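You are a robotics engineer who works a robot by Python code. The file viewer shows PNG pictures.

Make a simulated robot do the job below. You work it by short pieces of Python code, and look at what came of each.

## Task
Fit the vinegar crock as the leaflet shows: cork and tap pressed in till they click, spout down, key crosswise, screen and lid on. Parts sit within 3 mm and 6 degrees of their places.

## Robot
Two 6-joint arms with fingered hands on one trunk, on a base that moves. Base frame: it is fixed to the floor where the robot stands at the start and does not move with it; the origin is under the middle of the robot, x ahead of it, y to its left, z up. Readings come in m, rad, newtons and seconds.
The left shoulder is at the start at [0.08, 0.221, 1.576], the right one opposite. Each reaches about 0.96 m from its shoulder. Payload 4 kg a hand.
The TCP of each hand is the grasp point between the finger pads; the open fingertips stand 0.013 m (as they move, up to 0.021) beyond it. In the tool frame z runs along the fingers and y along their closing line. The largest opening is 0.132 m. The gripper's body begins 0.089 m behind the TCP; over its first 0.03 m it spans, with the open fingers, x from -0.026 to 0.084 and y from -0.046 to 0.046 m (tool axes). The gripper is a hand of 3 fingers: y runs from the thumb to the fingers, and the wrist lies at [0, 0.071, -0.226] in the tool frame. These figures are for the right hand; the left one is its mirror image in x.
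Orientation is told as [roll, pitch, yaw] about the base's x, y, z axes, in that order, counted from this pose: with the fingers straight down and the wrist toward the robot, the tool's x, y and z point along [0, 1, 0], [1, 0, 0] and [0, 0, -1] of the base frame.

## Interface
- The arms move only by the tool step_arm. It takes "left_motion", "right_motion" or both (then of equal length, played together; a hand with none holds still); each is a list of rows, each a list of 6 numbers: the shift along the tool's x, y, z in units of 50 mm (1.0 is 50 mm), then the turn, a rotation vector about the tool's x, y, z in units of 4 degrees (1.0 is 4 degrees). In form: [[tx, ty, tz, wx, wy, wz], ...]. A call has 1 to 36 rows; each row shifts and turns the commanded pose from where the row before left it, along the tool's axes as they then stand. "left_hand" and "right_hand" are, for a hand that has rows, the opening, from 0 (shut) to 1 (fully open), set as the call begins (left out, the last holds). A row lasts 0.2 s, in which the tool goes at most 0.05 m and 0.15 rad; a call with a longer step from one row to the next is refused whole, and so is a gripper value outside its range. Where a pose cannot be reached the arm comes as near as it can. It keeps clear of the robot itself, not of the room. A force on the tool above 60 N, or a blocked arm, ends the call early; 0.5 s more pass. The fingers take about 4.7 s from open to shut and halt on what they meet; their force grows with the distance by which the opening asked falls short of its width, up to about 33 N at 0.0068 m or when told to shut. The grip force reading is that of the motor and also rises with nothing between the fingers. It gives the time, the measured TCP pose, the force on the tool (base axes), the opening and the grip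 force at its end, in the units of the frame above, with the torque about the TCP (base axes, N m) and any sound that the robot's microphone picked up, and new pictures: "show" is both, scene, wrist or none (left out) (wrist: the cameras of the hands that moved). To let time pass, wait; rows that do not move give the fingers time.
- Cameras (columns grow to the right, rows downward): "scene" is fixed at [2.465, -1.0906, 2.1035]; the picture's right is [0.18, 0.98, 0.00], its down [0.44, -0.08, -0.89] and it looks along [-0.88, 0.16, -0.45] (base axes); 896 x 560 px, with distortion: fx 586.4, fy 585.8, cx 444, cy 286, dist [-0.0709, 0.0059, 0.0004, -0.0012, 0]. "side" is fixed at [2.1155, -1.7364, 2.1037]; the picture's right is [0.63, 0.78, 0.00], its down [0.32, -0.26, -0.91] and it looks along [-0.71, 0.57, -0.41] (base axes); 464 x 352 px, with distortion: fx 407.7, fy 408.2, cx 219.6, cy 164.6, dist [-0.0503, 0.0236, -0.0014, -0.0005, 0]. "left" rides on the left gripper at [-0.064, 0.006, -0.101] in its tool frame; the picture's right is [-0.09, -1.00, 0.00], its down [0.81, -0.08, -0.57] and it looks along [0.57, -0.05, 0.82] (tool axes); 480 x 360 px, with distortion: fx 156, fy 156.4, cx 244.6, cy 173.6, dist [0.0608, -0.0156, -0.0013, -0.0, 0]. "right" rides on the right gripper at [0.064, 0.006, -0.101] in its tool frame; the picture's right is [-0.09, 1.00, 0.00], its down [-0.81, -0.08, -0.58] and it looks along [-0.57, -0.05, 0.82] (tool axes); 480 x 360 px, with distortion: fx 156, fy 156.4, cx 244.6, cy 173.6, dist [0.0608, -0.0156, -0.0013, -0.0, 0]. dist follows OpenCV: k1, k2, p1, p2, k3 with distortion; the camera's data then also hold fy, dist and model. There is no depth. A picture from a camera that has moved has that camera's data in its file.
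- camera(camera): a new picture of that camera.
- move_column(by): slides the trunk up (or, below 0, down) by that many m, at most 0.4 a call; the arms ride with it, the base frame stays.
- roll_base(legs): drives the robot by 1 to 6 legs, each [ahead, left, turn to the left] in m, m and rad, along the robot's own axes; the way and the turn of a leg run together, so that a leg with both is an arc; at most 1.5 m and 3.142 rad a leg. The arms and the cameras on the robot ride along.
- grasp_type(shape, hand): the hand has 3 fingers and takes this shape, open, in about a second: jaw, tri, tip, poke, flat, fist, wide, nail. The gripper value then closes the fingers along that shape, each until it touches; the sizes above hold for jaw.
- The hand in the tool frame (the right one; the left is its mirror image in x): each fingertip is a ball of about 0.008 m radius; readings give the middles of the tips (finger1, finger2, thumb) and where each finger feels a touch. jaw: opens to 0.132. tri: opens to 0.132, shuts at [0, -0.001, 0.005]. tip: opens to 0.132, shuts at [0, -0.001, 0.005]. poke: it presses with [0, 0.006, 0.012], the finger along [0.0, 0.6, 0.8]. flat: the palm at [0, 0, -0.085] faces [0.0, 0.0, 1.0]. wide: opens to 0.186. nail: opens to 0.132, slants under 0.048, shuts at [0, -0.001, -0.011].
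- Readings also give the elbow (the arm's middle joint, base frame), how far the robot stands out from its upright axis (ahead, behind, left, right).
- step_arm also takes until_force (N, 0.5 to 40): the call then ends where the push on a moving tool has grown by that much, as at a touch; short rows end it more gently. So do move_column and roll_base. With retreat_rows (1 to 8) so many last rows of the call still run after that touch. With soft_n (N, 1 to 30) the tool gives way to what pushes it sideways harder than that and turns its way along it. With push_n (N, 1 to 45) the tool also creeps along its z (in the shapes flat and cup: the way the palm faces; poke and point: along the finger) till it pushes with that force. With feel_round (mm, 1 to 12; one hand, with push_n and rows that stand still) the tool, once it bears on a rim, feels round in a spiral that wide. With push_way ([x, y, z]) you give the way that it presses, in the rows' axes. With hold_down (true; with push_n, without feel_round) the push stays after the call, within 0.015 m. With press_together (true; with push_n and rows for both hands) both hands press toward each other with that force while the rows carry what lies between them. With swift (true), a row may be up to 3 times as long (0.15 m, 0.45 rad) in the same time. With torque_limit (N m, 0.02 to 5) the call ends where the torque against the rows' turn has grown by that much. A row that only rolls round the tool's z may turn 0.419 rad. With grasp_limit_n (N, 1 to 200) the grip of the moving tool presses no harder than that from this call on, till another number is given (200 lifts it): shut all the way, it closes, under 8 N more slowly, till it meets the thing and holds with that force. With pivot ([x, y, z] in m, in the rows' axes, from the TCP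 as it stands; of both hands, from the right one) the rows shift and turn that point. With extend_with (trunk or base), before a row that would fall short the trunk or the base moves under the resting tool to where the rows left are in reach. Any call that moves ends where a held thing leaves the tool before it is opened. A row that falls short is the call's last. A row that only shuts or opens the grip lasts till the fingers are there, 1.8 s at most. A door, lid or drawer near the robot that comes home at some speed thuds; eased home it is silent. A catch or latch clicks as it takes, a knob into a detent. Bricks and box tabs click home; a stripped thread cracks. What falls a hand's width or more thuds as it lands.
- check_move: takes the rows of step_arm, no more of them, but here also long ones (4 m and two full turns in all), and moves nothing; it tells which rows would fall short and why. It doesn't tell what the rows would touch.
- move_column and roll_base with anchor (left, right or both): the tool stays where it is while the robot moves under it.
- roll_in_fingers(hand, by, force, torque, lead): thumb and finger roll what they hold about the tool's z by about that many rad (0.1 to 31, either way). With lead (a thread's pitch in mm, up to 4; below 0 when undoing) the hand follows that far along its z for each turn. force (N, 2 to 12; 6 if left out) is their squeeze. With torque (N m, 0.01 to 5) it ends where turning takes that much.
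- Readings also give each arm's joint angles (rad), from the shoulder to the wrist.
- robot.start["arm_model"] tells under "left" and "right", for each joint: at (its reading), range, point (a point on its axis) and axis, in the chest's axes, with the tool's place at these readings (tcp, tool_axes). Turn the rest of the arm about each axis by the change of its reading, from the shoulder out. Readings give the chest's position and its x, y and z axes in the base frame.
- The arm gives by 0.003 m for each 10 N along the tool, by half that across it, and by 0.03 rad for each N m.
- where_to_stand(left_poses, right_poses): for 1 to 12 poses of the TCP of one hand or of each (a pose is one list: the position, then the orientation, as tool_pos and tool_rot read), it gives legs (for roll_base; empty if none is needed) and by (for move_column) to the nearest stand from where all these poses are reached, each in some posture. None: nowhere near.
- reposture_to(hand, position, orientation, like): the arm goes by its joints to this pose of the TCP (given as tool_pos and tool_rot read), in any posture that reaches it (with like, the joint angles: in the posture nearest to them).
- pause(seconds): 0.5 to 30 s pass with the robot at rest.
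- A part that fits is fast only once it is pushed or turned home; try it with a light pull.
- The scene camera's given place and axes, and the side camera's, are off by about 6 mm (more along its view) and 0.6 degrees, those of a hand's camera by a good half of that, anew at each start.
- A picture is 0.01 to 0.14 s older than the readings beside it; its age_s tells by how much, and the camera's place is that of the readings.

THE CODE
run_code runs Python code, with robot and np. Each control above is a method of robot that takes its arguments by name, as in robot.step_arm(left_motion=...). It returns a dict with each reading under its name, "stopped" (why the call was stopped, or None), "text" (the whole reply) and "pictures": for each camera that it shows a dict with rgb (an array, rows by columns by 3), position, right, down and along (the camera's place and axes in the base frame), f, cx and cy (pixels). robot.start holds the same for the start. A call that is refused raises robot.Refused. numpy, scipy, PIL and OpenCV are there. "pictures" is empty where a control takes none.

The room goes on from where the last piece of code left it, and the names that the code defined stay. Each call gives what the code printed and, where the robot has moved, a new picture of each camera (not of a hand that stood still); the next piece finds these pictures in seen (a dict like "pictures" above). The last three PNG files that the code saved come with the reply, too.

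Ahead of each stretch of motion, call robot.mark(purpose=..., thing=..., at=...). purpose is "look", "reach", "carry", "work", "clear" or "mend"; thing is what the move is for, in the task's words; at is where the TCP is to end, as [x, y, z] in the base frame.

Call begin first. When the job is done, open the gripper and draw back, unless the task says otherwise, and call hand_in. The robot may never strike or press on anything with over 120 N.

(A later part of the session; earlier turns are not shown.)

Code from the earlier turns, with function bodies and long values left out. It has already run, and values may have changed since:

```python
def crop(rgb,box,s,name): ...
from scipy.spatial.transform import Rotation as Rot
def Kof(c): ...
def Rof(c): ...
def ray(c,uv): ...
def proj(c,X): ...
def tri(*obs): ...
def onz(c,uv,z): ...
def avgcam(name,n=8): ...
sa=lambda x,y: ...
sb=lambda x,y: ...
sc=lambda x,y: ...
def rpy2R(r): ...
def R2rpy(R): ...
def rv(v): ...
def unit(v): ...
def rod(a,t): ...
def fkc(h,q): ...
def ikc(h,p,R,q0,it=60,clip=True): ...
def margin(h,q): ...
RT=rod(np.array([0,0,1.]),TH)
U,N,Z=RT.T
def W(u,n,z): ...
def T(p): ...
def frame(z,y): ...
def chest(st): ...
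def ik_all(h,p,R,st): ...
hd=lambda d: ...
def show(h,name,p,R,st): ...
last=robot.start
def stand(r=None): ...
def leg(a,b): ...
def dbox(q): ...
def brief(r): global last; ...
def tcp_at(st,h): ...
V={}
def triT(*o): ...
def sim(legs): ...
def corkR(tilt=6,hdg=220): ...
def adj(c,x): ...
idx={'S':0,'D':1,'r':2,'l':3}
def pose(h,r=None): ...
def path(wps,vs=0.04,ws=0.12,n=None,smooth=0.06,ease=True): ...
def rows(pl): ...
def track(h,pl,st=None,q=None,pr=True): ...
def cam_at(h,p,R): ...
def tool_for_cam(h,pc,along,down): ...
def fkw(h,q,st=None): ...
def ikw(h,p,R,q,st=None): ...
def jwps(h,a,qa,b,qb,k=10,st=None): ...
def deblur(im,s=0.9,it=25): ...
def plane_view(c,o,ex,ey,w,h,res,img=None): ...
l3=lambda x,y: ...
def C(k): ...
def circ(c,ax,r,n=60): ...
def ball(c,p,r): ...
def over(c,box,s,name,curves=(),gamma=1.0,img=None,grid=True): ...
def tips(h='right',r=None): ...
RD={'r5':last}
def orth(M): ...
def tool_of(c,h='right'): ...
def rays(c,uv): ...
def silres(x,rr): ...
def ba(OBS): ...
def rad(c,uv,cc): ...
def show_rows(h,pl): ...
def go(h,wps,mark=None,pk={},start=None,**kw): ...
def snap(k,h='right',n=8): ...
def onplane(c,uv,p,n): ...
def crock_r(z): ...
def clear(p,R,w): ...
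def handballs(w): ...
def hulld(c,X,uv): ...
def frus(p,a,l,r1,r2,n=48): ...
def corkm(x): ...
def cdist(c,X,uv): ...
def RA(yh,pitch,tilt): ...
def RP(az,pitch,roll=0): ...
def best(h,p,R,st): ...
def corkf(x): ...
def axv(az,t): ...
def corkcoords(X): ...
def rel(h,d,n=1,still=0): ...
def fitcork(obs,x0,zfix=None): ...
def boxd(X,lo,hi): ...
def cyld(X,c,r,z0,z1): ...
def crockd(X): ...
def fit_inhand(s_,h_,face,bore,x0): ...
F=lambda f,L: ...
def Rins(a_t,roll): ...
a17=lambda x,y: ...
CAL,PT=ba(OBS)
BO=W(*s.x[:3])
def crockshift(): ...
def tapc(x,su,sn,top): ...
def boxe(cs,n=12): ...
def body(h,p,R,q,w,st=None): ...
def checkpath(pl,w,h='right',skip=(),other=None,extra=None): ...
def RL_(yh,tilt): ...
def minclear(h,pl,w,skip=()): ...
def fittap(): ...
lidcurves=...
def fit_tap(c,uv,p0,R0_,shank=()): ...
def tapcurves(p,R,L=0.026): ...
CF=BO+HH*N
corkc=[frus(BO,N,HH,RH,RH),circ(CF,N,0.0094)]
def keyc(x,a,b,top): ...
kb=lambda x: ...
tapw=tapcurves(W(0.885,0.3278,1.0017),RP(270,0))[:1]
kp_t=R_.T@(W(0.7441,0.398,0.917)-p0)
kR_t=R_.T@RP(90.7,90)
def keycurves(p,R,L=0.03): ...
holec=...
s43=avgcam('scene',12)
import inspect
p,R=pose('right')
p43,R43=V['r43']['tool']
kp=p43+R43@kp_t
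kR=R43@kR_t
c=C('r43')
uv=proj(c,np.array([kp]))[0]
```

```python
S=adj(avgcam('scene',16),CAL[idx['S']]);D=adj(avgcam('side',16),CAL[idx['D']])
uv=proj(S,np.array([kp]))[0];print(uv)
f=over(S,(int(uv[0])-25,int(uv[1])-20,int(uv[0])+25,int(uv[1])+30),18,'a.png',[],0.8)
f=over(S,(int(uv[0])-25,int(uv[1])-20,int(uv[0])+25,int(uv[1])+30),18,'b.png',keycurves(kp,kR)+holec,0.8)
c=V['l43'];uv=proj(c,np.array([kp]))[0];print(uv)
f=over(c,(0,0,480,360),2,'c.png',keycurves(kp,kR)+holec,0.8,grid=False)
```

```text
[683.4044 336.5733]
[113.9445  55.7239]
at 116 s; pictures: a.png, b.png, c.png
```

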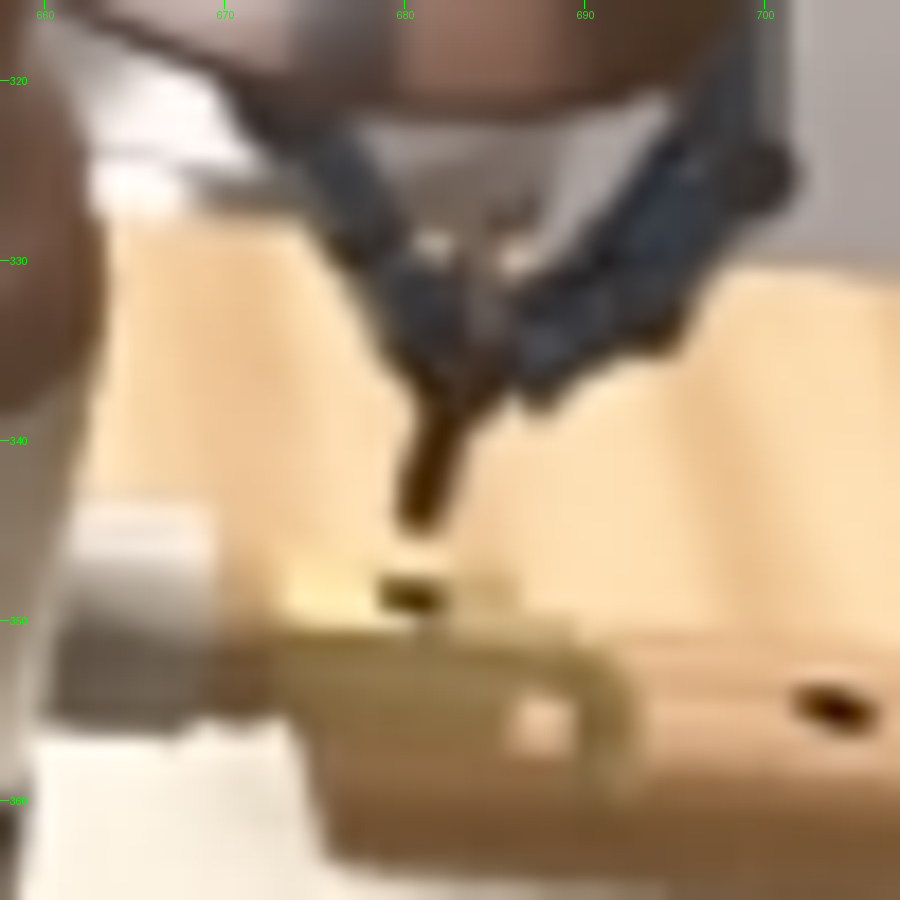

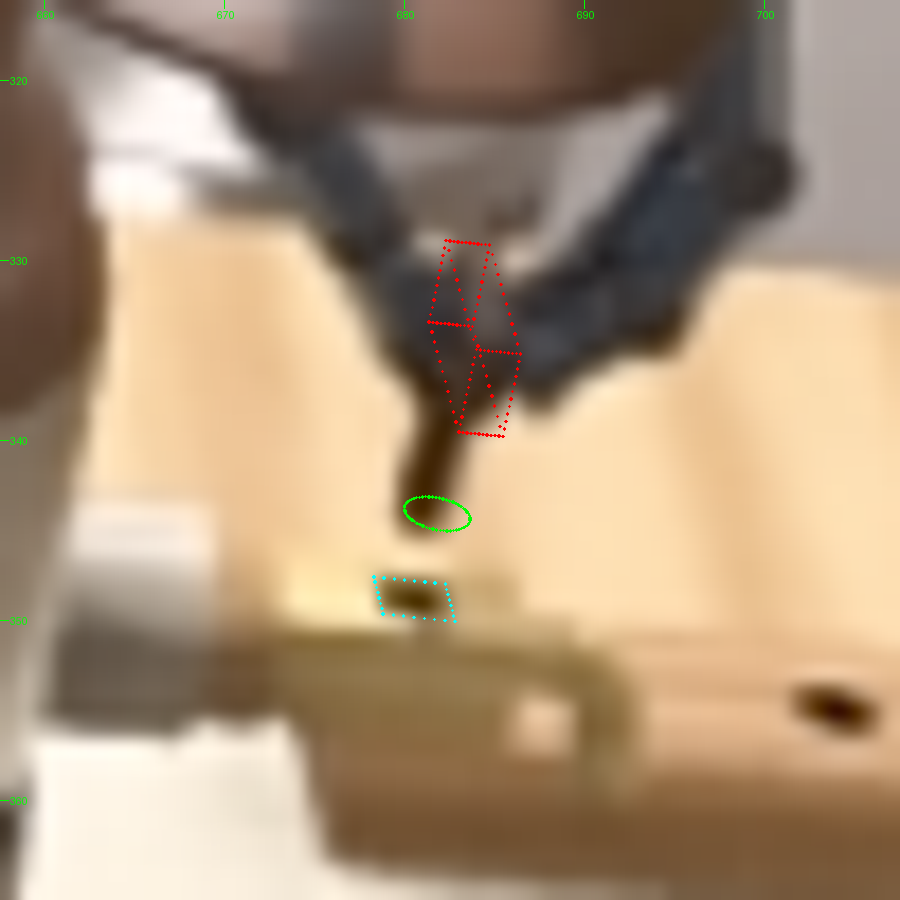

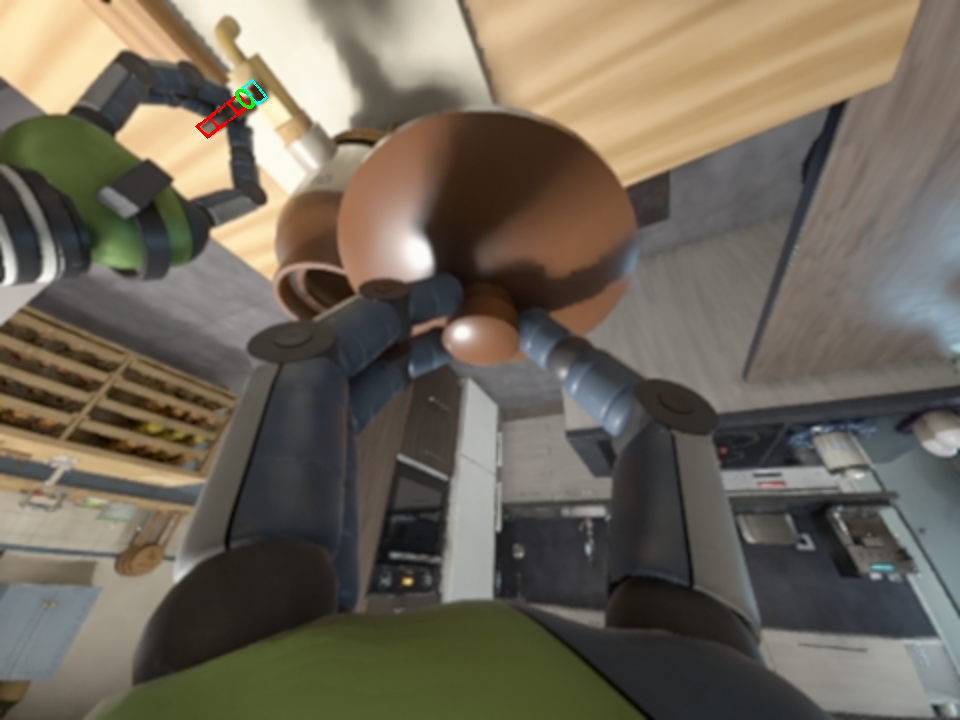

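```python
p0,R0=V['r43']['tool']
Rk=rod(U,np.radians(2.2))@R0
pk_=p0+W(-0.001,0.0002,-0.012)
print('tip dir',T(Rk@kR_t[:,2]))
pl=[(pk_+W(0,0,-d),Rk) for d in (0,0.01,0.02,0.03,0.04)]
checkpath(pl,0.007)
checkpath(pl,0.024)
r=go('right',[(pk_,Rk)],('carry','key'),dict(n=3),start=(p0,R0))
snap('r44');p,R=V['r44']['tool'];kp=p+R@kp_t;kR=R@kR_t;c=C('r44');print(T(kp))
f=over(c,(200,105,280,185),11,'a.png',[],0.8)
f=over(c,(200,105,280,185),11,'b.png',keycurves(kp,kR)+holec,0.8)
S=adj(avgcam('scene',16),CAL[idx['S']])
f=over(S,(658,316,708,366),18,'c.png',keycurves(kp,kR)+holec,0.8)
```

```text
tip dir [-0.0019  0.0379 -0.9993]
0 [0.886 0.354 1.065] [-0.5   0.27  0.    1.61 -0.3  -1.28 -2.46] e0.000 [(0.015, 'crock'), (0.034, 'cork')] 
1 [0.886 0.354 1.055] [-0.5   0.26  0.    1.59 -0.3  -1.26 -2.45] e0.000 [(0.01, 'crock'), (0.024, 'cork')] 
2 [0.886 0.354 1.045] [-0.5   0.26  0.    1.57 -0.3  -1.23 -2.44] e0.000 [(0.006, 'crock'), (0.016, 'cork')] 
3 [0.886 0.354 1.035] [-0.5   0.26  0.    1.54 -0.3  -1.2  -2.43] e0.000 [(0.005, 'crock'), (0.007, 'tap')] 
4 [0.886 0.354 1.025] [-0.5   0.25  0.    1.52 -0.31 -1.18 -2.42] e0.000 [(-0.003, 'tap'), (0.002, 'cork')] 
0 [0.886 0.354 1.065] [-0.5   0.27  0.    1.61 -0.3  -1.28 -2.46] e0.000 [(0.012, 'crock'), (0.032, 'boss')] 
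1 [0.886 0.354 1.055] [-0.5   0.26  0.    1.59 -0.3  -1.26 -2.45] e0.000 [(0.007, 'crock'), (0.022, 'cork')] 
2 [0.886 0.354 1.045] [-0.5   0.26  0.    1.57 -0.3  -1.23 -2.44] e0.000 [(0.003, 'crock'), (0.012, 'cork')] 
3 [0.886 0.354 1.035] [-0.5   0.26  0.    1.54 -0.3  -1.2  -2.43] e0.000 [(0.002, 'cork'), (0.002, 'crock')] 
4 [0.886 0.354 1.025] [-0.5   0.25  0.    1.52 -0.31 -1.18 -2.42] e0.000 [(-0.005, 'cork'), (-0.003, 'tap')] 
stopped: None t 116.7 stand [  0.792   0.904 -82.934   1.572]
left T [1.0985 0.2699 1.3036] F [ 0.6  0.2 -2.9] M [ 0.   -0.01 -0.02] w 0.0241 g 20.3 q [-0.012, 0.576, 0.0, 1.876, -0.384, -1.759, -2.295]
right T [0.8866 0.3514 1.0639] F [ 0.5  0.  -0.8] M [-0.01 -0.    0.01] w 0.0067 g 13.6 q [-0.501, 0.257, 0.0, 1.639, -0.298, -1.286, -2.456]
left_touch [[-0.0076, 0.0141, 0.0062], [0.0089, 0.0148, 0.0039], [0.0007, -0.0131, 0.0028]]
right_touch [[0.0118, 0.0046, 0.0049], [-0.0107, 0.004, 0.0043], [0.0001, -0.0055, 0.0049]]
right joints allow a turn about the tool's z of [1.222, -0.349]
pose cam-vs-reading [-0.0005  0.0019  0.0003] mean [0.8863 0.3523 1.064 ]
[0.8866 0.3524 1.0508]
at 117 s; pictures: scene, right, side, a.png, b.png, c.png
```

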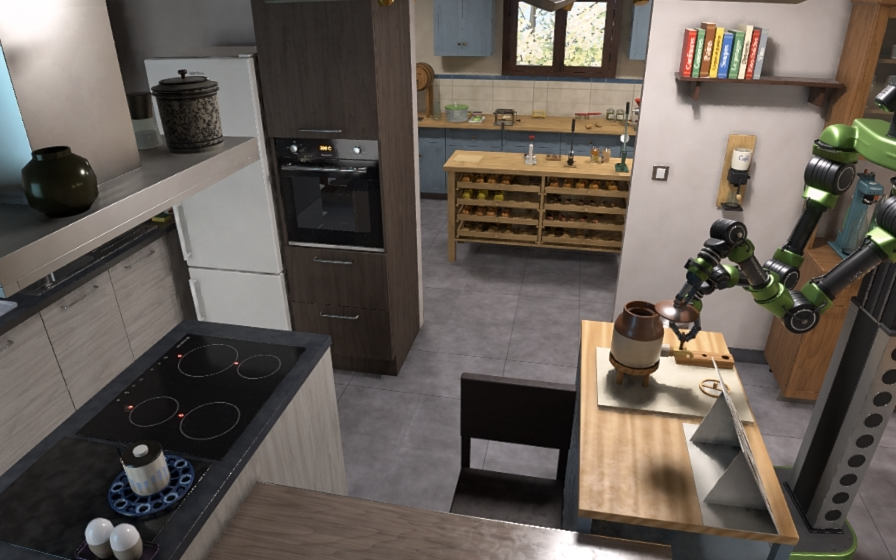

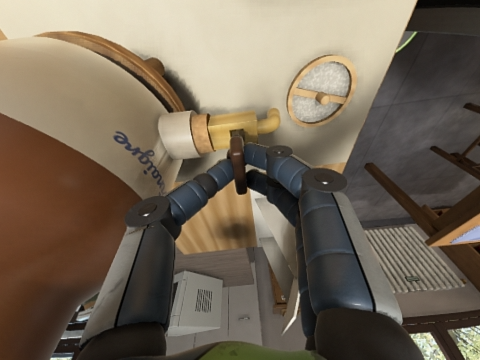

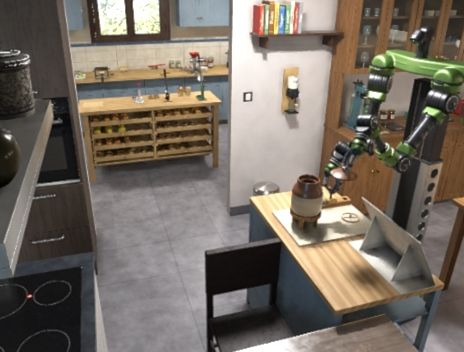

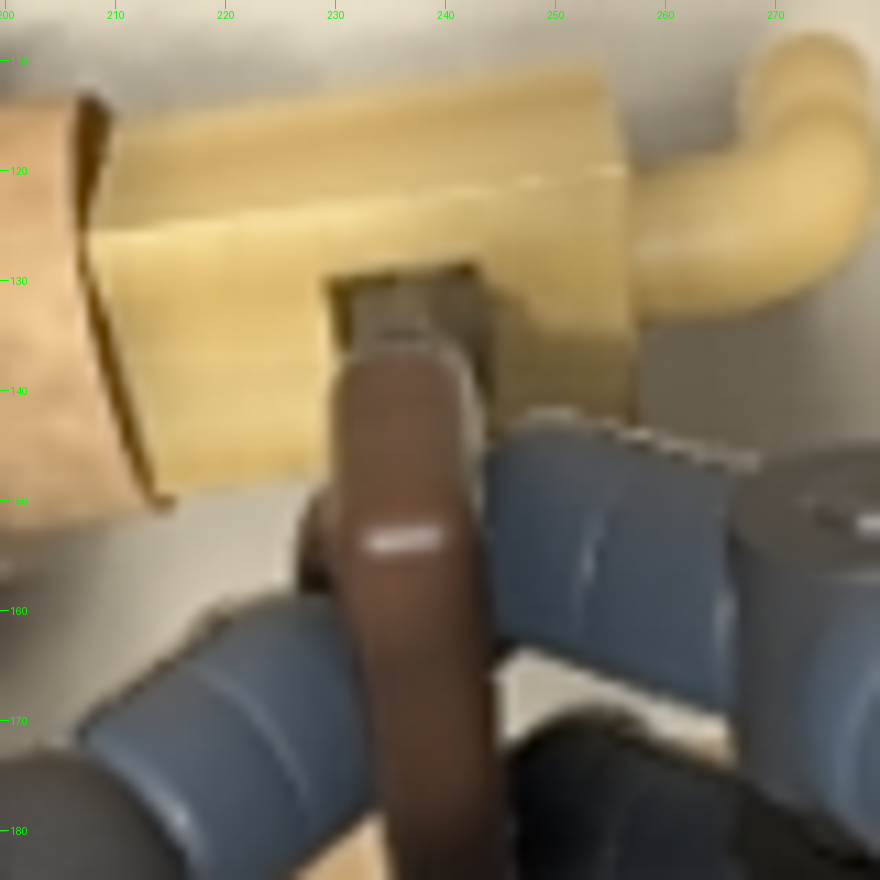

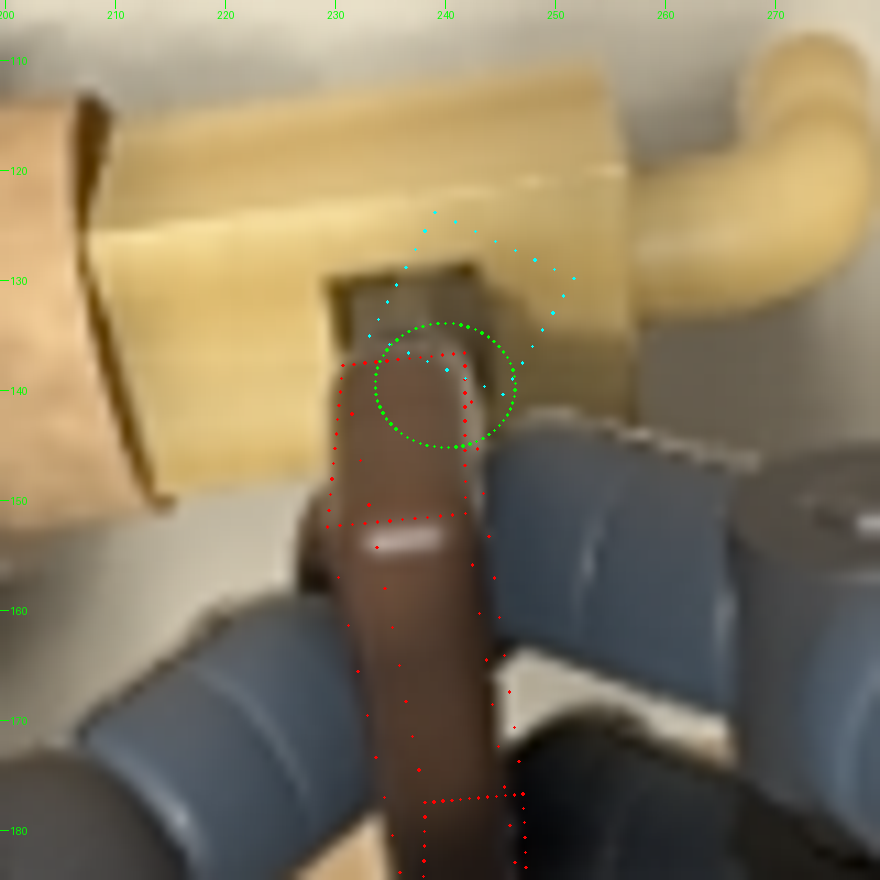

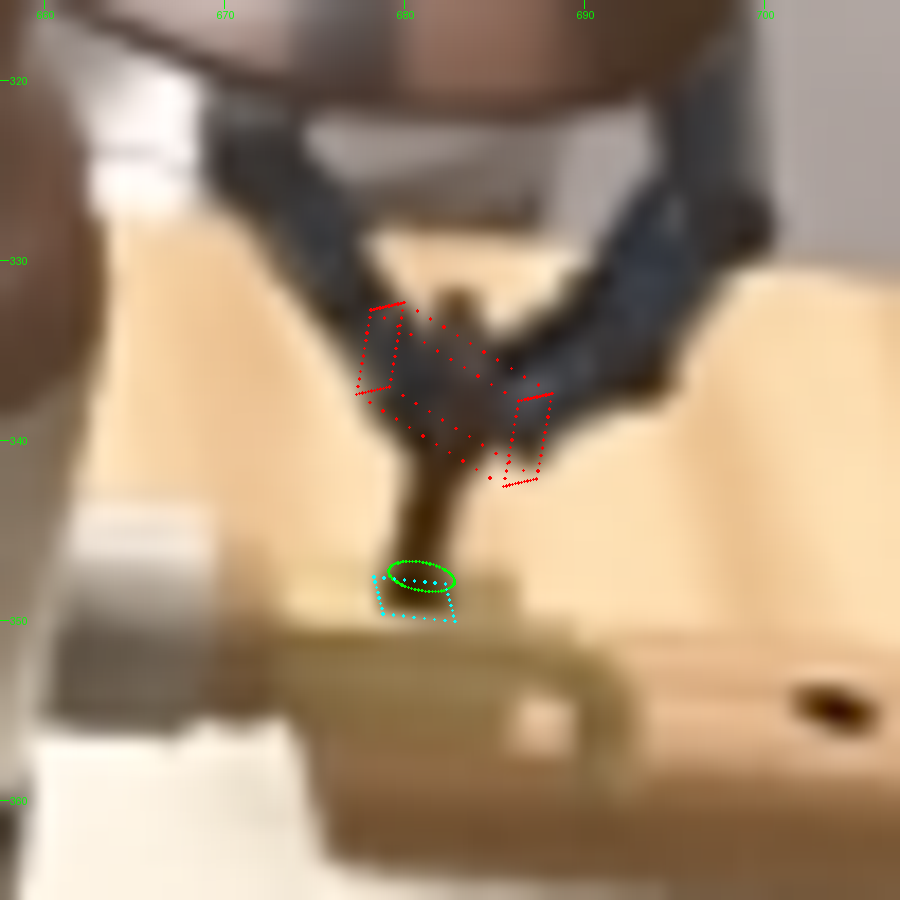

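```python
print(last['right_tool_rot'],last['right_tool_pos'])
print(V['r44']['tool'][1]);print(pose('right')[1]);print(Rk)
cc=avgcam('right',1);print(tool_of(cc,'right'))
print(last['text'])
```

```text
[-0.139, -0.038, 1.167] [0.9536, -0.0097, 1.0639]
[[-0.9629 -0.1765  0.2039]
 [-0.1776  0.984   0.0132]
 [-0.203  -0.0235 -0.9789]]
[[-0.692  -0.6818  0.2371]
 [-0.6865  0.7232  0.0759]
 [-0.2232 -0.1103 -0.9685]]
[[-0.9091  0.3923  0.1404]
 [ 0.3941  0.9189 -0.0162]
 [-0.1354  0.0406 -0.99  ]]
(array([ 0.9538, -0.0078,  1.0642]), array([[-0.9091,  0.3918,  0.1414],
       [ 0.3931,  0.9193, -0.0202],
       [-0.1379,  0.0372, -0.9898]]))
time_s: 116.7
left_tool_pos: [1.119, -0.1652, 1.3036]
left_tool_rot: [0.333, -0.001, 2.228]
left_ft_force: [0.6, 0.0, -2.9]
left_ft_torque: [0.0, -0.01, -0.02]
left_gripper_width: 0.0241
left_finger_force: 20.3
left_shape: jaw
left_fingertips: [[-0.0118, 0.0188, 0.0044], [0.0118, 0.0204, 0.0052], [0.0004, -0.0197, 0.0032]]
left_touch: [[-0.0076, 0.0141, 0.0062], [0.0089, 0.0148, 0.0039], [0.0007, -0.0131, 0.0028]]
left_joint angles: [-0.012, 0.576, 0.0, 1.876, -0.384, -1.759, -2.295]
left_elbow: [1.2023, 0.1758, 1.2756]
right_tool_pos: [0.9536, -0.0097, 1.0639]
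right_tool_rot: [-0.139, -0.038, 1.167]
right_ft_force: [0.5, -0.2, -0.8]
right_ft_torque: [-0.01, 0.0, 0.01]
right_gripper_width: 0.0067
right_finger_force: 13.6
right_shape: jaw
right_fingertips: [[0.0127, 0.01, 0.0049], [-0.0122, 0.0098, 0.0039], [-0.0001, -0.0119, 0.0028]]
right_touch: [[0.0118, 0.0046, 0.0049], [-0.0107, 0.004, 0.0043], [0.0001, -0.0055, 0.0049]]
right_joint angles: [-0.501, 0.257, 0.0, 1.639, -0.298, -1.286, -2.456]
right_elbow: [0.873, 0.3916, 1.2222]
right joints allow a turn about the tool's z of: [1.222, -0.349]
trunk travel left (down, up): [-0.825, 0.015]
robot x, y, heading: [1.0753, 0.5377, -1.835]
stands out: [0.706, 0.29, 0.305, 0.317]
chest position: [1.0742, 0.5357, 1.5722]
chest axes: [[-0.2614, -0.9652, -0.0032], [0.9652, -0.2614, -0.0006], [-0.0003, -0.0032, 1.0]]
at 117 s; pictures: none, as the robot has not moved
```

```python
R0=np.array([[0,1,0],[1,0,0],[0,0,-1.]])
snap('r44');p,R=V['r44']['tool'];kp=p+R@kp_t;kR=R@kR_t;c=C('r44');print(T(kp),np.degrees(Rot.from_matrix(R.T@Rk).magnitude()))
tipc=kp+kR[:,2]*0.032-0.002*kR[:,1]
print(T(tipc))
f=over(c,(215,115,265,165),18,'b.png',[circ(tipc,Z,0.005),circ(np.r_[tipc[:2],1.0135],Z,0.005)]+holec,0.8)
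```

```text
pose cam-vs-reading [-0.0005  0.0019  0.0003] mean [0.8863 0.3523 1.064 ]
[0.8857 0.3531 1.0508] 0.23315616697659297
[0.8858 0.3522 1.0188]
at 117 s; pictures: b.png
```

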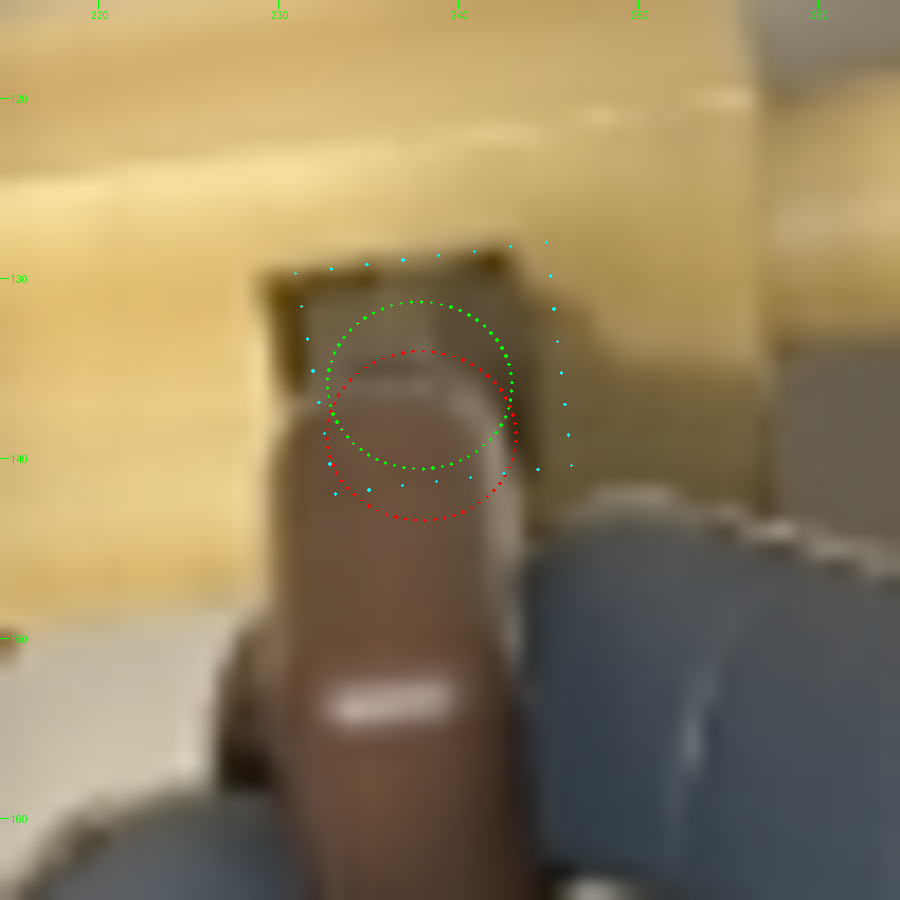

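```python
p,R=V['r44']['tool']
robot.mark(purpose='carry',thing='key',at=[float(v) for v in p+W(-0.0007,-0.0003,-0.033)])
rw=rel('right',W(-0.0007,-0.0003,-0.003))+rel('right',W(0,0,-0.024),6)+rel('right',W(0,0,-0.010),5)
r=robot.step_arm(right_motion=rw,until_force=4);brief(r)
snap('r45');p,R=V['r45']['tool'];kp=p+R@kp_t;kR=R@kR_t;c=C('r45');print(T(kp))
f=over(c,(190,105,290,205),9,'a.png',[],0.8)
f=over(c,(190,105,290,205),9,'b.png',keycurves(kp,kR)+holec,0.8)
S=adj(avgcam('scene',16),CAL[idx['S']])
f=over(S,(648,316,708,366),16,'c.png',[],0.8)
```

```text
stopped: stopped in row 12 (right hand): the force on the tool changed by as much as was asked; the commanded pose now lies on the row's line, as far along as the tool got t 119.8 stand [  0.792   0.904 -82.934   1.571]
left T [1.0985 0.27   1.3035] F [ 0.   0.4 -1.7] M [0.01 0.   0.  ] w 0.0241 g 20.0 q [-0.012, 0.578, 0.0, 1.874, -0.384, -1.758, -2.293]
right T [0.8847 0.3531 1.0307] F [0.1 2.3 0.8] M [ 0.05  0.01 -0.02] w 0.0062 g 13.9 q [-0.499, 0.241, 0.0, 1.56, -0.307, -1.199, -2.428]
left_touch [[-0.0079, 0.0133, 0.0062], [0.0088, 0.0149, 0.0044], [-0.0007, -0.0133, 0.0035]]
right_touch [[0.0114, 0.005, 0.0065], [-0.0115, 0.0038, 0.0052], [0.0007, -0.0053, 0.0041]]
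right joints allow a turn about the tool's z of [1.571, -0.349]
heard pop, pop
stopped in row 12 (right hand) the force on the tool changed by as much as was asked; the commanded pose now lies on the row's line, as far along as the tool got
pose cam-vs-reading [ 0.0015  0.0005 -0.    ] mean [0.8854 0.3533 1.0307]
[0.8848 0.3541 1.0175]
at 120 s; pictures: scene, right, side, a.png, b.png, c.png
```

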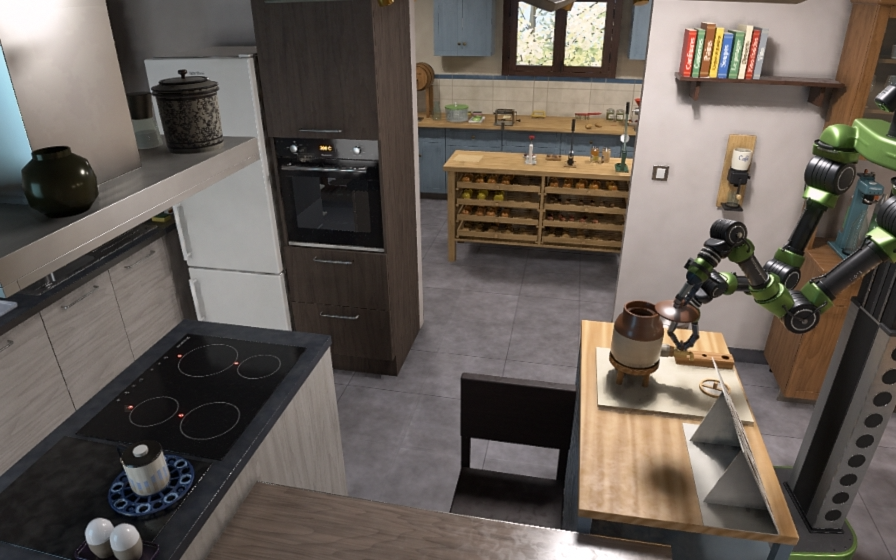

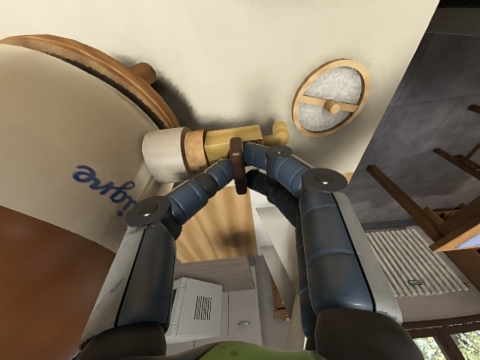

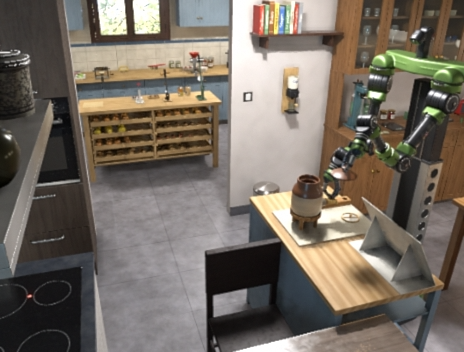

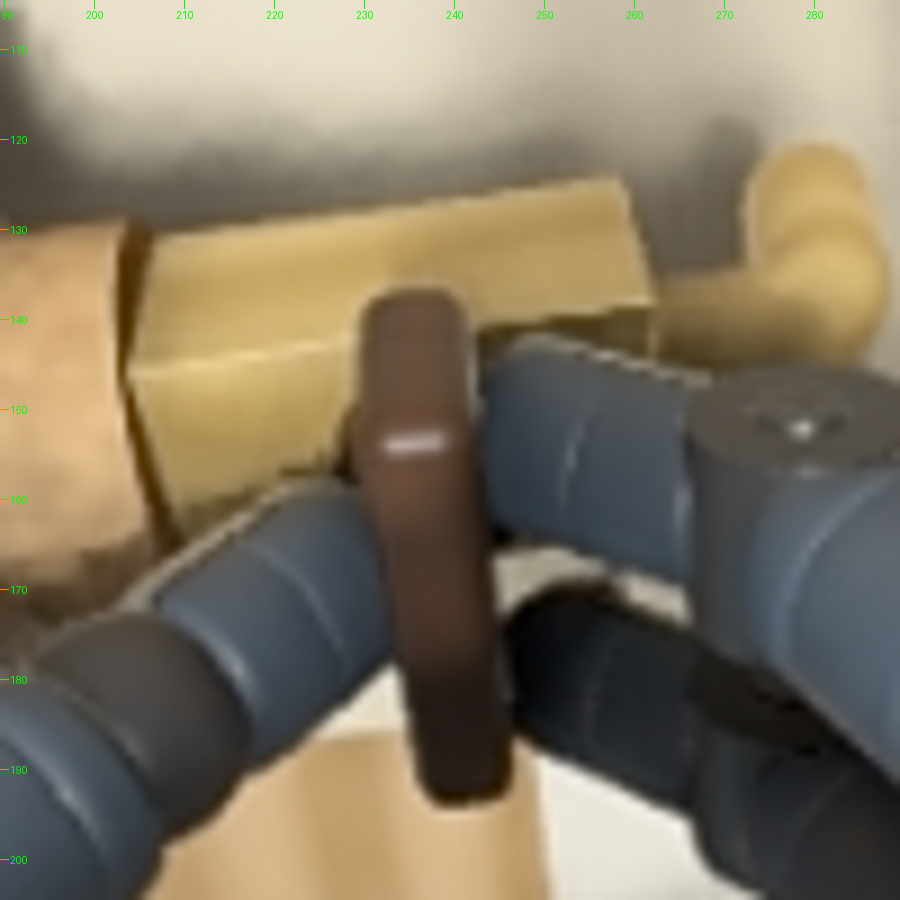

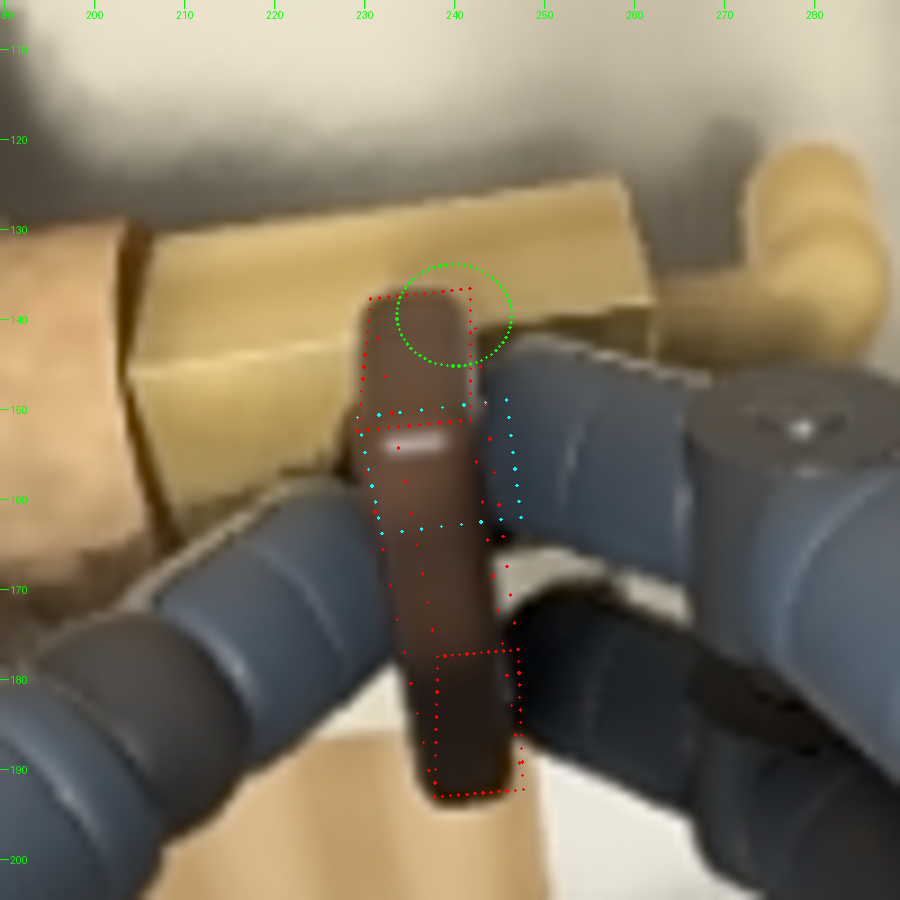

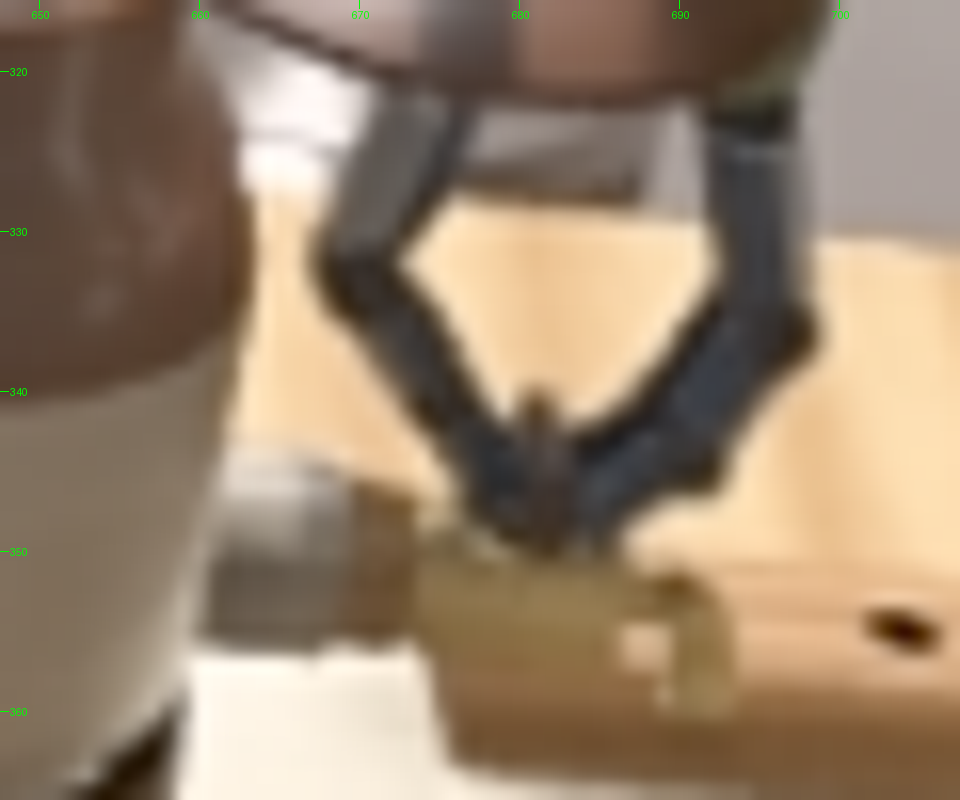

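```python
print(last['text'])
print(type(tapw),type(corkc),BO,CF,PT)
for k in RD:
    if 'heard' in RD[k]: print(k,RD[k]['time_s'],RD[k]['heard'])
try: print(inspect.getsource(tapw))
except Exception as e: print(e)
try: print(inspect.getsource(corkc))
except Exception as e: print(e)
f=over(C('r44'),(140,90,300,200),6,'a.png',[],0.8)
f=over(C('r45'),(130,100,300,210),6,'b.png',[],0.8)
```

```text
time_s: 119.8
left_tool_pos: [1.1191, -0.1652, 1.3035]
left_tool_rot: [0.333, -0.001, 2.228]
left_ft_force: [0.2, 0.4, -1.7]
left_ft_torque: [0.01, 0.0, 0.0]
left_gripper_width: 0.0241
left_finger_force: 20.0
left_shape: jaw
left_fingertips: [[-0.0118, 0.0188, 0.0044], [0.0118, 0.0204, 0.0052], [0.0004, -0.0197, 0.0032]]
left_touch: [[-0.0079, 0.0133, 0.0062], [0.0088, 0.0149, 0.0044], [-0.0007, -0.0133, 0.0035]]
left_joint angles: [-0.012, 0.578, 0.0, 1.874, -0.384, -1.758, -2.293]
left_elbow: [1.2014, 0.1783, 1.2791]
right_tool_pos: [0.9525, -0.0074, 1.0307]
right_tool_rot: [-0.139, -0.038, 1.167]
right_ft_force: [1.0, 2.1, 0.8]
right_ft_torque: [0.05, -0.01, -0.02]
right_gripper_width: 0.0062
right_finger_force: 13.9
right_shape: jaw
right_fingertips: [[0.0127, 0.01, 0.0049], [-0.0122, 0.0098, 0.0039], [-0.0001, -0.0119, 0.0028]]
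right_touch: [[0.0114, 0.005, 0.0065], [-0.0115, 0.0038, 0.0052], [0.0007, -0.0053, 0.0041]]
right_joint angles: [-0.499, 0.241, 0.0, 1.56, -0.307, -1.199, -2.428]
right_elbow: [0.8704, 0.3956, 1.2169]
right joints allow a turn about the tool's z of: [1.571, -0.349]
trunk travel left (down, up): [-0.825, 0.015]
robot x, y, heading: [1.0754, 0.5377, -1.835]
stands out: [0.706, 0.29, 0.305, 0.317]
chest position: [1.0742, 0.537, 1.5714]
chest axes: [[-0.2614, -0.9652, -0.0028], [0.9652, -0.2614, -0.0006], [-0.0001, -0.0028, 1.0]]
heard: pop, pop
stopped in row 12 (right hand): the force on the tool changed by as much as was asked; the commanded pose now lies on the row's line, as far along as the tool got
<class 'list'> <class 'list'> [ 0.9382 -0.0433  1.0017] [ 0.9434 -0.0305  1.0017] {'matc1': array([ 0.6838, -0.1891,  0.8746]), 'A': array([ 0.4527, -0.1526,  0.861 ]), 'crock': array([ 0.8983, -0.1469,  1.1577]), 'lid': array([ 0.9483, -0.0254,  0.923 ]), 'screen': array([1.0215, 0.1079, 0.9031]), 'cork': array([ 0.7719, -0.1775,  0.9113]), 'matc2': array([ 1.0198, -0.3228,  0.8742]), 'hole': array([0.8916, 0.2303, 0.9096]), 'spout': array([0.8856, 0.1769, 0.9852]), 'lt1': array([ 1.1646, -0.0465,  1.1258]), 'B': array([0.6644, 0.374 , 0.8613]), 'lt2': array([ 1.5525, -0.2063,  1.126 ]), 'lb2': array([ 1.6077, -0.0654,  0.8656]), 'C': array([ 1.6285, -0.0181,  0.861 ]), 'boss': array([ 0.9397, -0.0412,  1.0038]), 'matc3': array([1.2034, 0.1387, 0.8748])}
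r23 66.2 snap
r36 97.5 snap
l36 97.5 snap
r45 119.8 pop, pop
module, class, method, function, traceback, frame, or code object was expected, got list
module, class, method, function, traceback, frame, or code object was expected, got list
at 120 s; pictures: a.png, b.png
```

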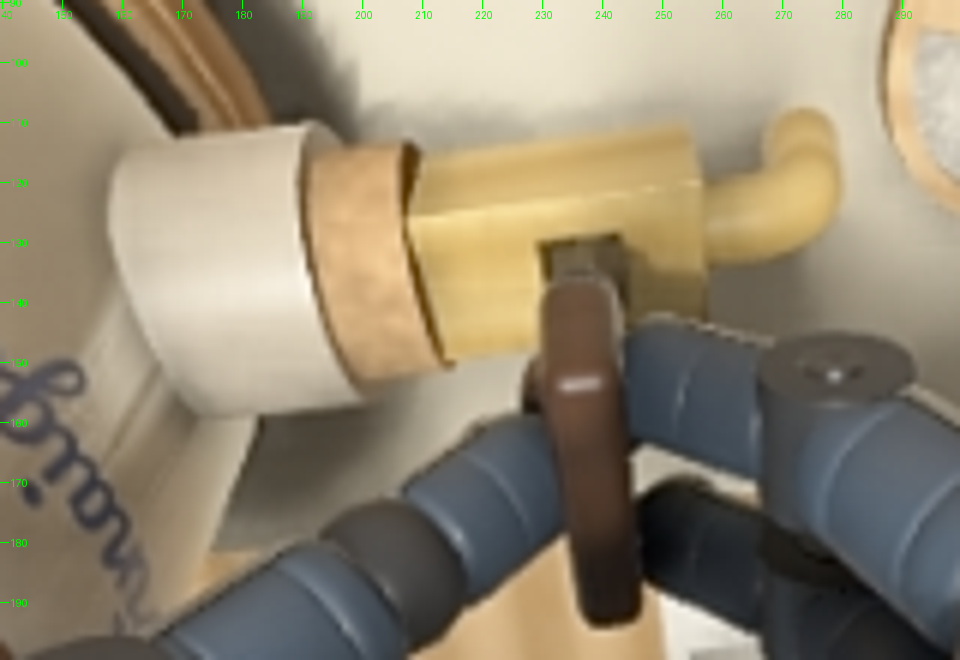

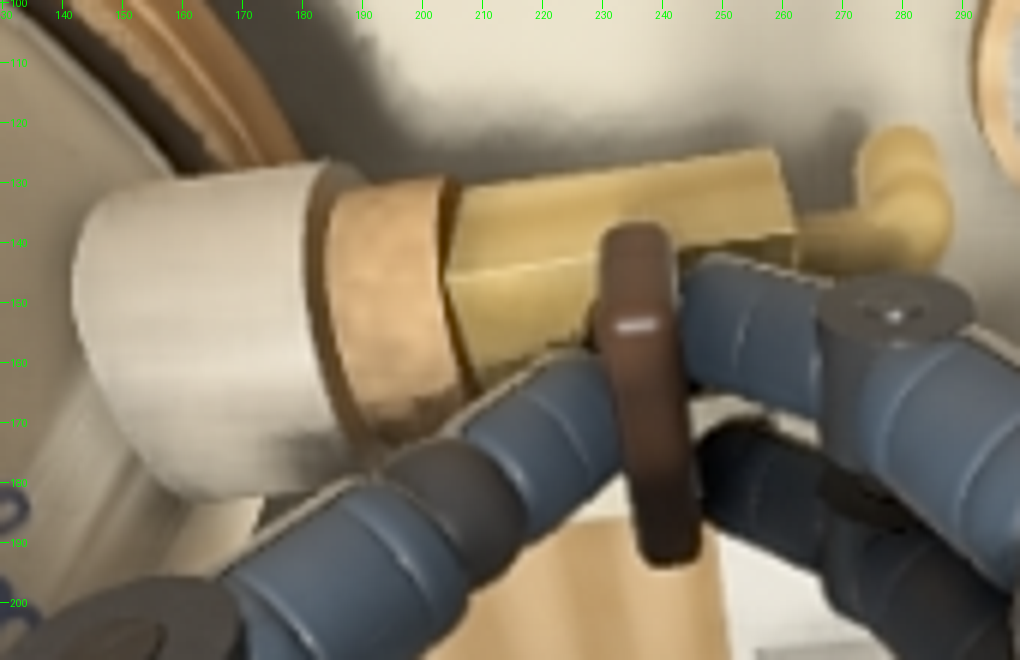

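```python
for k in RD:
    if k[0]=='r' and int(k[1:])>=19:
        r=RD[k];p,R=pose('right',r);print(k,r['time_s'],T(p),'z',np.round(T(R[:,2]),2),'y',np.round(T(R[:,1]),2),'F',np.round(T(r['right_ft_force']),1),'M',np.round(T(r['right_ft_torque']),2),r['right_gripper_width'],r['right_finger_force'],r['right_joint angles'],r.get('heard'))
print([np.round([T(x).min(0),T(x).max(0)],4) if False else (np.round((np.array(x)@RT).min(0),4),np.round((np.array(x)@RT).max(0),4)) for x in tapw+corkc])
print(T(BO),T(CF))
f=over(C('r44'),(140,90,300,200),6,'a.png',tapw+corkc,0.8)
f=over(C('r45'),(130,100,300,210),6,'b.png',tapw+corkc,0.8)
f=over(C('r36'),(0,0,480,360),2,'c.png',[],0.8,grid=False)
```

```text
r19 55.5 [0.8867 0.3291 1.0013] z [-0.08 -0.99 -0.12] y [-0.94  0.04  0.34] F [-0.7 -0.5  0.1] M [ 0.02 -0.   -0.02] 0.0312 24.0 [-0.688, -0.068, 0.0, 1.862, -0.372, -0.574, 1.756] None
r20 57.6 [0.8859 0.3255 1.0021] z [-0.09 -0.99 -0.11] y [-0.94  0.05  0.34] F [-0.8  3.5 -0.5] M [-0.08  0.03 -0.05] 0.0324 23.8 [-0.686, -0.061, 0.0, 1.852, -0.386, -0.569, 1.768] None
r21 59.5 [0.8868 0.3254 1.0022] z [-0.09 -0.99 -0.11] y [-0.94  0.05  0.34] F [-1.5 22.9 -1.3] M [-0.3  -0.04 -0.28] 0.033 32.0 [-0.681, -0.052, 0.0, 1.836, -0.386, -0.56, 1.77] None
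r22 63.4 [0.8855 0.3287 1.0003] z [ 0. -1.  0.] y [-0.94 -0.    0.34] F [ 0.1  0.4 -0.4] M [ 0.01 -0.02  0.02] 0.0437 0.0 [-0.644, -0.112, 0.0, 1.827, -0.258, -0.379, 1.559] None
r23 66.2 [0.8858 0.3249 1.0018] z [-0.03 -1.    0.01] y [-0.94  0.03  0.34] F [ 1.6 22.2 -0.5] M [-0.07 -0.04 -0.17] 0.0317 30.3 [-0.653, -0.089, 0.0, 1.796, -0.382, -0.382, 1.682] snap
r24 67.5 [0.8855 0.3264 1.0006] z [-0.03 -1.    0.01] y [-0.94  0.03  0.34] F [ 2.9 -1.9 -0.8] M [-0.02 -0.04 -0.05] 0.0309 29.7 [-0.663, -0.103, 0.0, 1.813, -0.41, -0.386, 1.71] None
r25 70.3 [0.8851 0.365  1.0019] z [-0.03 -1.    0.01] y [-0.94  0.03  0.34] F [ 0.1 -1.   0. ] M [0.02 0.02 0.03] 0.059 0.0 [-0.745, -0.169, 0.0, 1.878, -0.583, -0.422, 1.885] None
r26 72.2 [0.8845 0.3645 1.1213] z [-0.03 -1.    0.01] y [-0.94  0.03  0.34] F [1.  0.6 1. ] M [0.02 0.01 0.  ] 0.059 0.2 [-0.745, -0.168, 0.0, 1.874, -0.586, -0.421, 1.888] None
r27 77.2 [0.6898 0.4603 1.0409] z [ 0.   -0.01 -1.  ] y [-1.  0. -0.] F [ 0.3 -0.8  0.2] M [0.02 0.03 0.03] 0.0516 0.0 [0.01, -0.049, 0.0, 2.124, 0.731, -1.874, 1.981] None
r30 83.7 [0.7446 0.4517 0.9823] z [ 0.02  0.44 -0.9 ] y [-1.    0.04 -0.  ] F [0.  0.  0.7] M [ 0.01 -0.01 -0.02] 0.0516 0.0 [-0.073, 0.19, 0.0, 1.597, 0.838, -1.895, 2.211] None
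r31 85.3 [0.7451 0.4715 0.9413] z [ 0.01  0.44 -0.9 ] y [-1.    0.03  0.  ] F [-0.6 -0.2 -0.1] M [-0.01 -0.01  0.01] 0.0413 0.0 [-0.084, 0.131, 0.0, 1.553, 0.817, -1.826, 2.136] None
r32 87.1 [0.7449 0.4716 0.9408] z [ 0.01  0.44 -0.9 ] y [-1.    0.03  0.  ] F [-1.1  0.1 -0.3] M [-0.01  0.06  0.  ] 0.0234 29.6 [-0.086, 0.131, 0.0, 1.552, 0.815, -1.824, 2.136] None
r33 89.9 [0.7437 0.4718 0.9824] z [ 0.01  0.44 -0.9 ] y [-1.    0.03  0.  ] F [ 0.5 -1.1  0.2] M [-0.01 -0.    0.01] 0.0231 30.2 [-0.082, 0.136, 0.0, 1.667, 0.843, -1.906, 2.224] None
r34 93.1 [0.8877 0.4029 1.0007] z [-0.04 -0.9  -0.43] y [-1.    0.04  0.02] F [ 0.4  0.2 -0.3] M [0. 0. 0.] 0.0231 30.1 [-0.792, -0.192, 0.0, 1.768, -0.517, -0.403, 2.403] None
r35 95.6 [0.8851 0.3588 1.0032] z [-0.04 -0.9  -0.43] y [-1.    0.04  0.02] F [-1.2  1.3 -1.9] M [ 0.04 -0.01 -0.02] 0.0231 30.3 [-0.684, -0.122, 0.0, 1.709, -0.262, -0.374, 2.129] None
r36 97.5 [0.8868 0.3544 1.0016] z [-0.03 -0.9  -0.43] y [-1.    0.03  0.02] F [ 3.1 22.5  0.5] M [ 0.04  0.02 -0.04] 0.0244 30.2 [-0.66, -0.108, 0.0, 1.691, -0.183, -0.37, 2.053] snap
r37 98.8 [0.8862 0.3554 1.0024] z [-0.04 -0.9  -0.43] y [-1.    0.03  0.02] F [ 2.3 -3.9 -2. ] M [ 0.04  0.03 -0.02] 0.024 30.1 [-0.677, -0.119, 0.0, 1.703, -0.246, -0.368, 2.112] None
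r38 101.8 [0.8849 0.3781 1.0133] z [-0.04 -0.9  -0.43] y [-1.    0.03  0.02] F [ 0.1  0.  -1.2] M [-0.03 -0.02 -0.02] 0.0421 0.0 [-0.724, -0.159, 0.0, 1.773, -0.332, -0.412, 2.204] None
r39 103.2 [0.8836 0.3768 1.0743] z [-0.04 -0.9  -0.43] y [-1.    0.04  0.02] F [-0.1  0.2 -0.6] M [0.   0.02 0.04] 0.0421 0.1 [-0.723, -0.159, 0.0, 1.775, -0.332, -0.412, 2.203] None
r40 109.1 [0.7451 0.4054 0.9684] z [ 0.   -0.14 -0.99] y [ 1. -0.  0.] F [0.5 0.2 0.8] M [0.01 0.04 0.01] 0.0279 0.1 [-0.452, 0.129, 0.0, 1.518, -0.679, -1.895, -1.082] None
r41 110.5 [0.7434 0.3971 0.9299] z [ 0.   -0.14 -0.99] y [ 1. -0.  0.] F [-0.4 -0.9 -0.3] M [-0.01  0.01  0.02] 0.0224 0.2 [-0.438, 0.154, 0.0, 1.374, -0.661, -1.792, -1.016] None
r42 112.0 [0.7439 0.3972 0.9296] z [ 0.   -0.14 -0.99] y [ 1. -0.  0.] F [ 0.5 -0.3 -0.5] M [-0.   -0.04  0.02] 0.0072 13.6 [-0.438, 0.154, 0.0, 1.374, -0.66, -1.792, -1.014] None
r43 115.8 [0.8874 0.3522 1.0764] z [ 0.14  0.   -0.99] y [0.02 1.   0.  ] F [ 0.4 -0.3 -0.1] M [ 0.02 -0.04  0.  ] 0.0067 13.8 [-0.513, 0.244, 0.0, 1.682, -0.326, -1.293, -2.454] None
r44 116.7 [0.8866 0.3514 1.0639] z [ 0.14  0.04 -0.99] y [0.02 1.   0.04] F [ 0.5  0.  -0.8] M [-0.01 -0.    0.01] 0.0067 13.6 [-0.501, 0.257, 0.0, 1.639, -0.298, -1.286, -2.456] None
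r45 119.8 [0.8847 0.3531 1.0307] z [ 0.14  0.04 -0.99] y [0.02 1.   0.04] F [0.1 2.3 0.8] M [ 0.05  0.01 -0.02] 0.0062 13.9 [-0.499, 0.241, 0.0, 1.56, -0.307, -1.199, -2.428] pop, pop
[(array([0.872 , 0.3278, 0.9899]), array([0.898 , 0.3734, 1.0135])), (array([0.8661, 0.3144, 0.9828]), array([0.9038, 0.3283, 1.0205])), (array([0.8756, 0.3283, 0.9923]), array([0.8944, 0.3283, 1.0111]))]
[0.885  0.3144 1.0017] [0.885  0.3283 1.0017]
at 120 s; pictures: a.png, b.png, c.png
```

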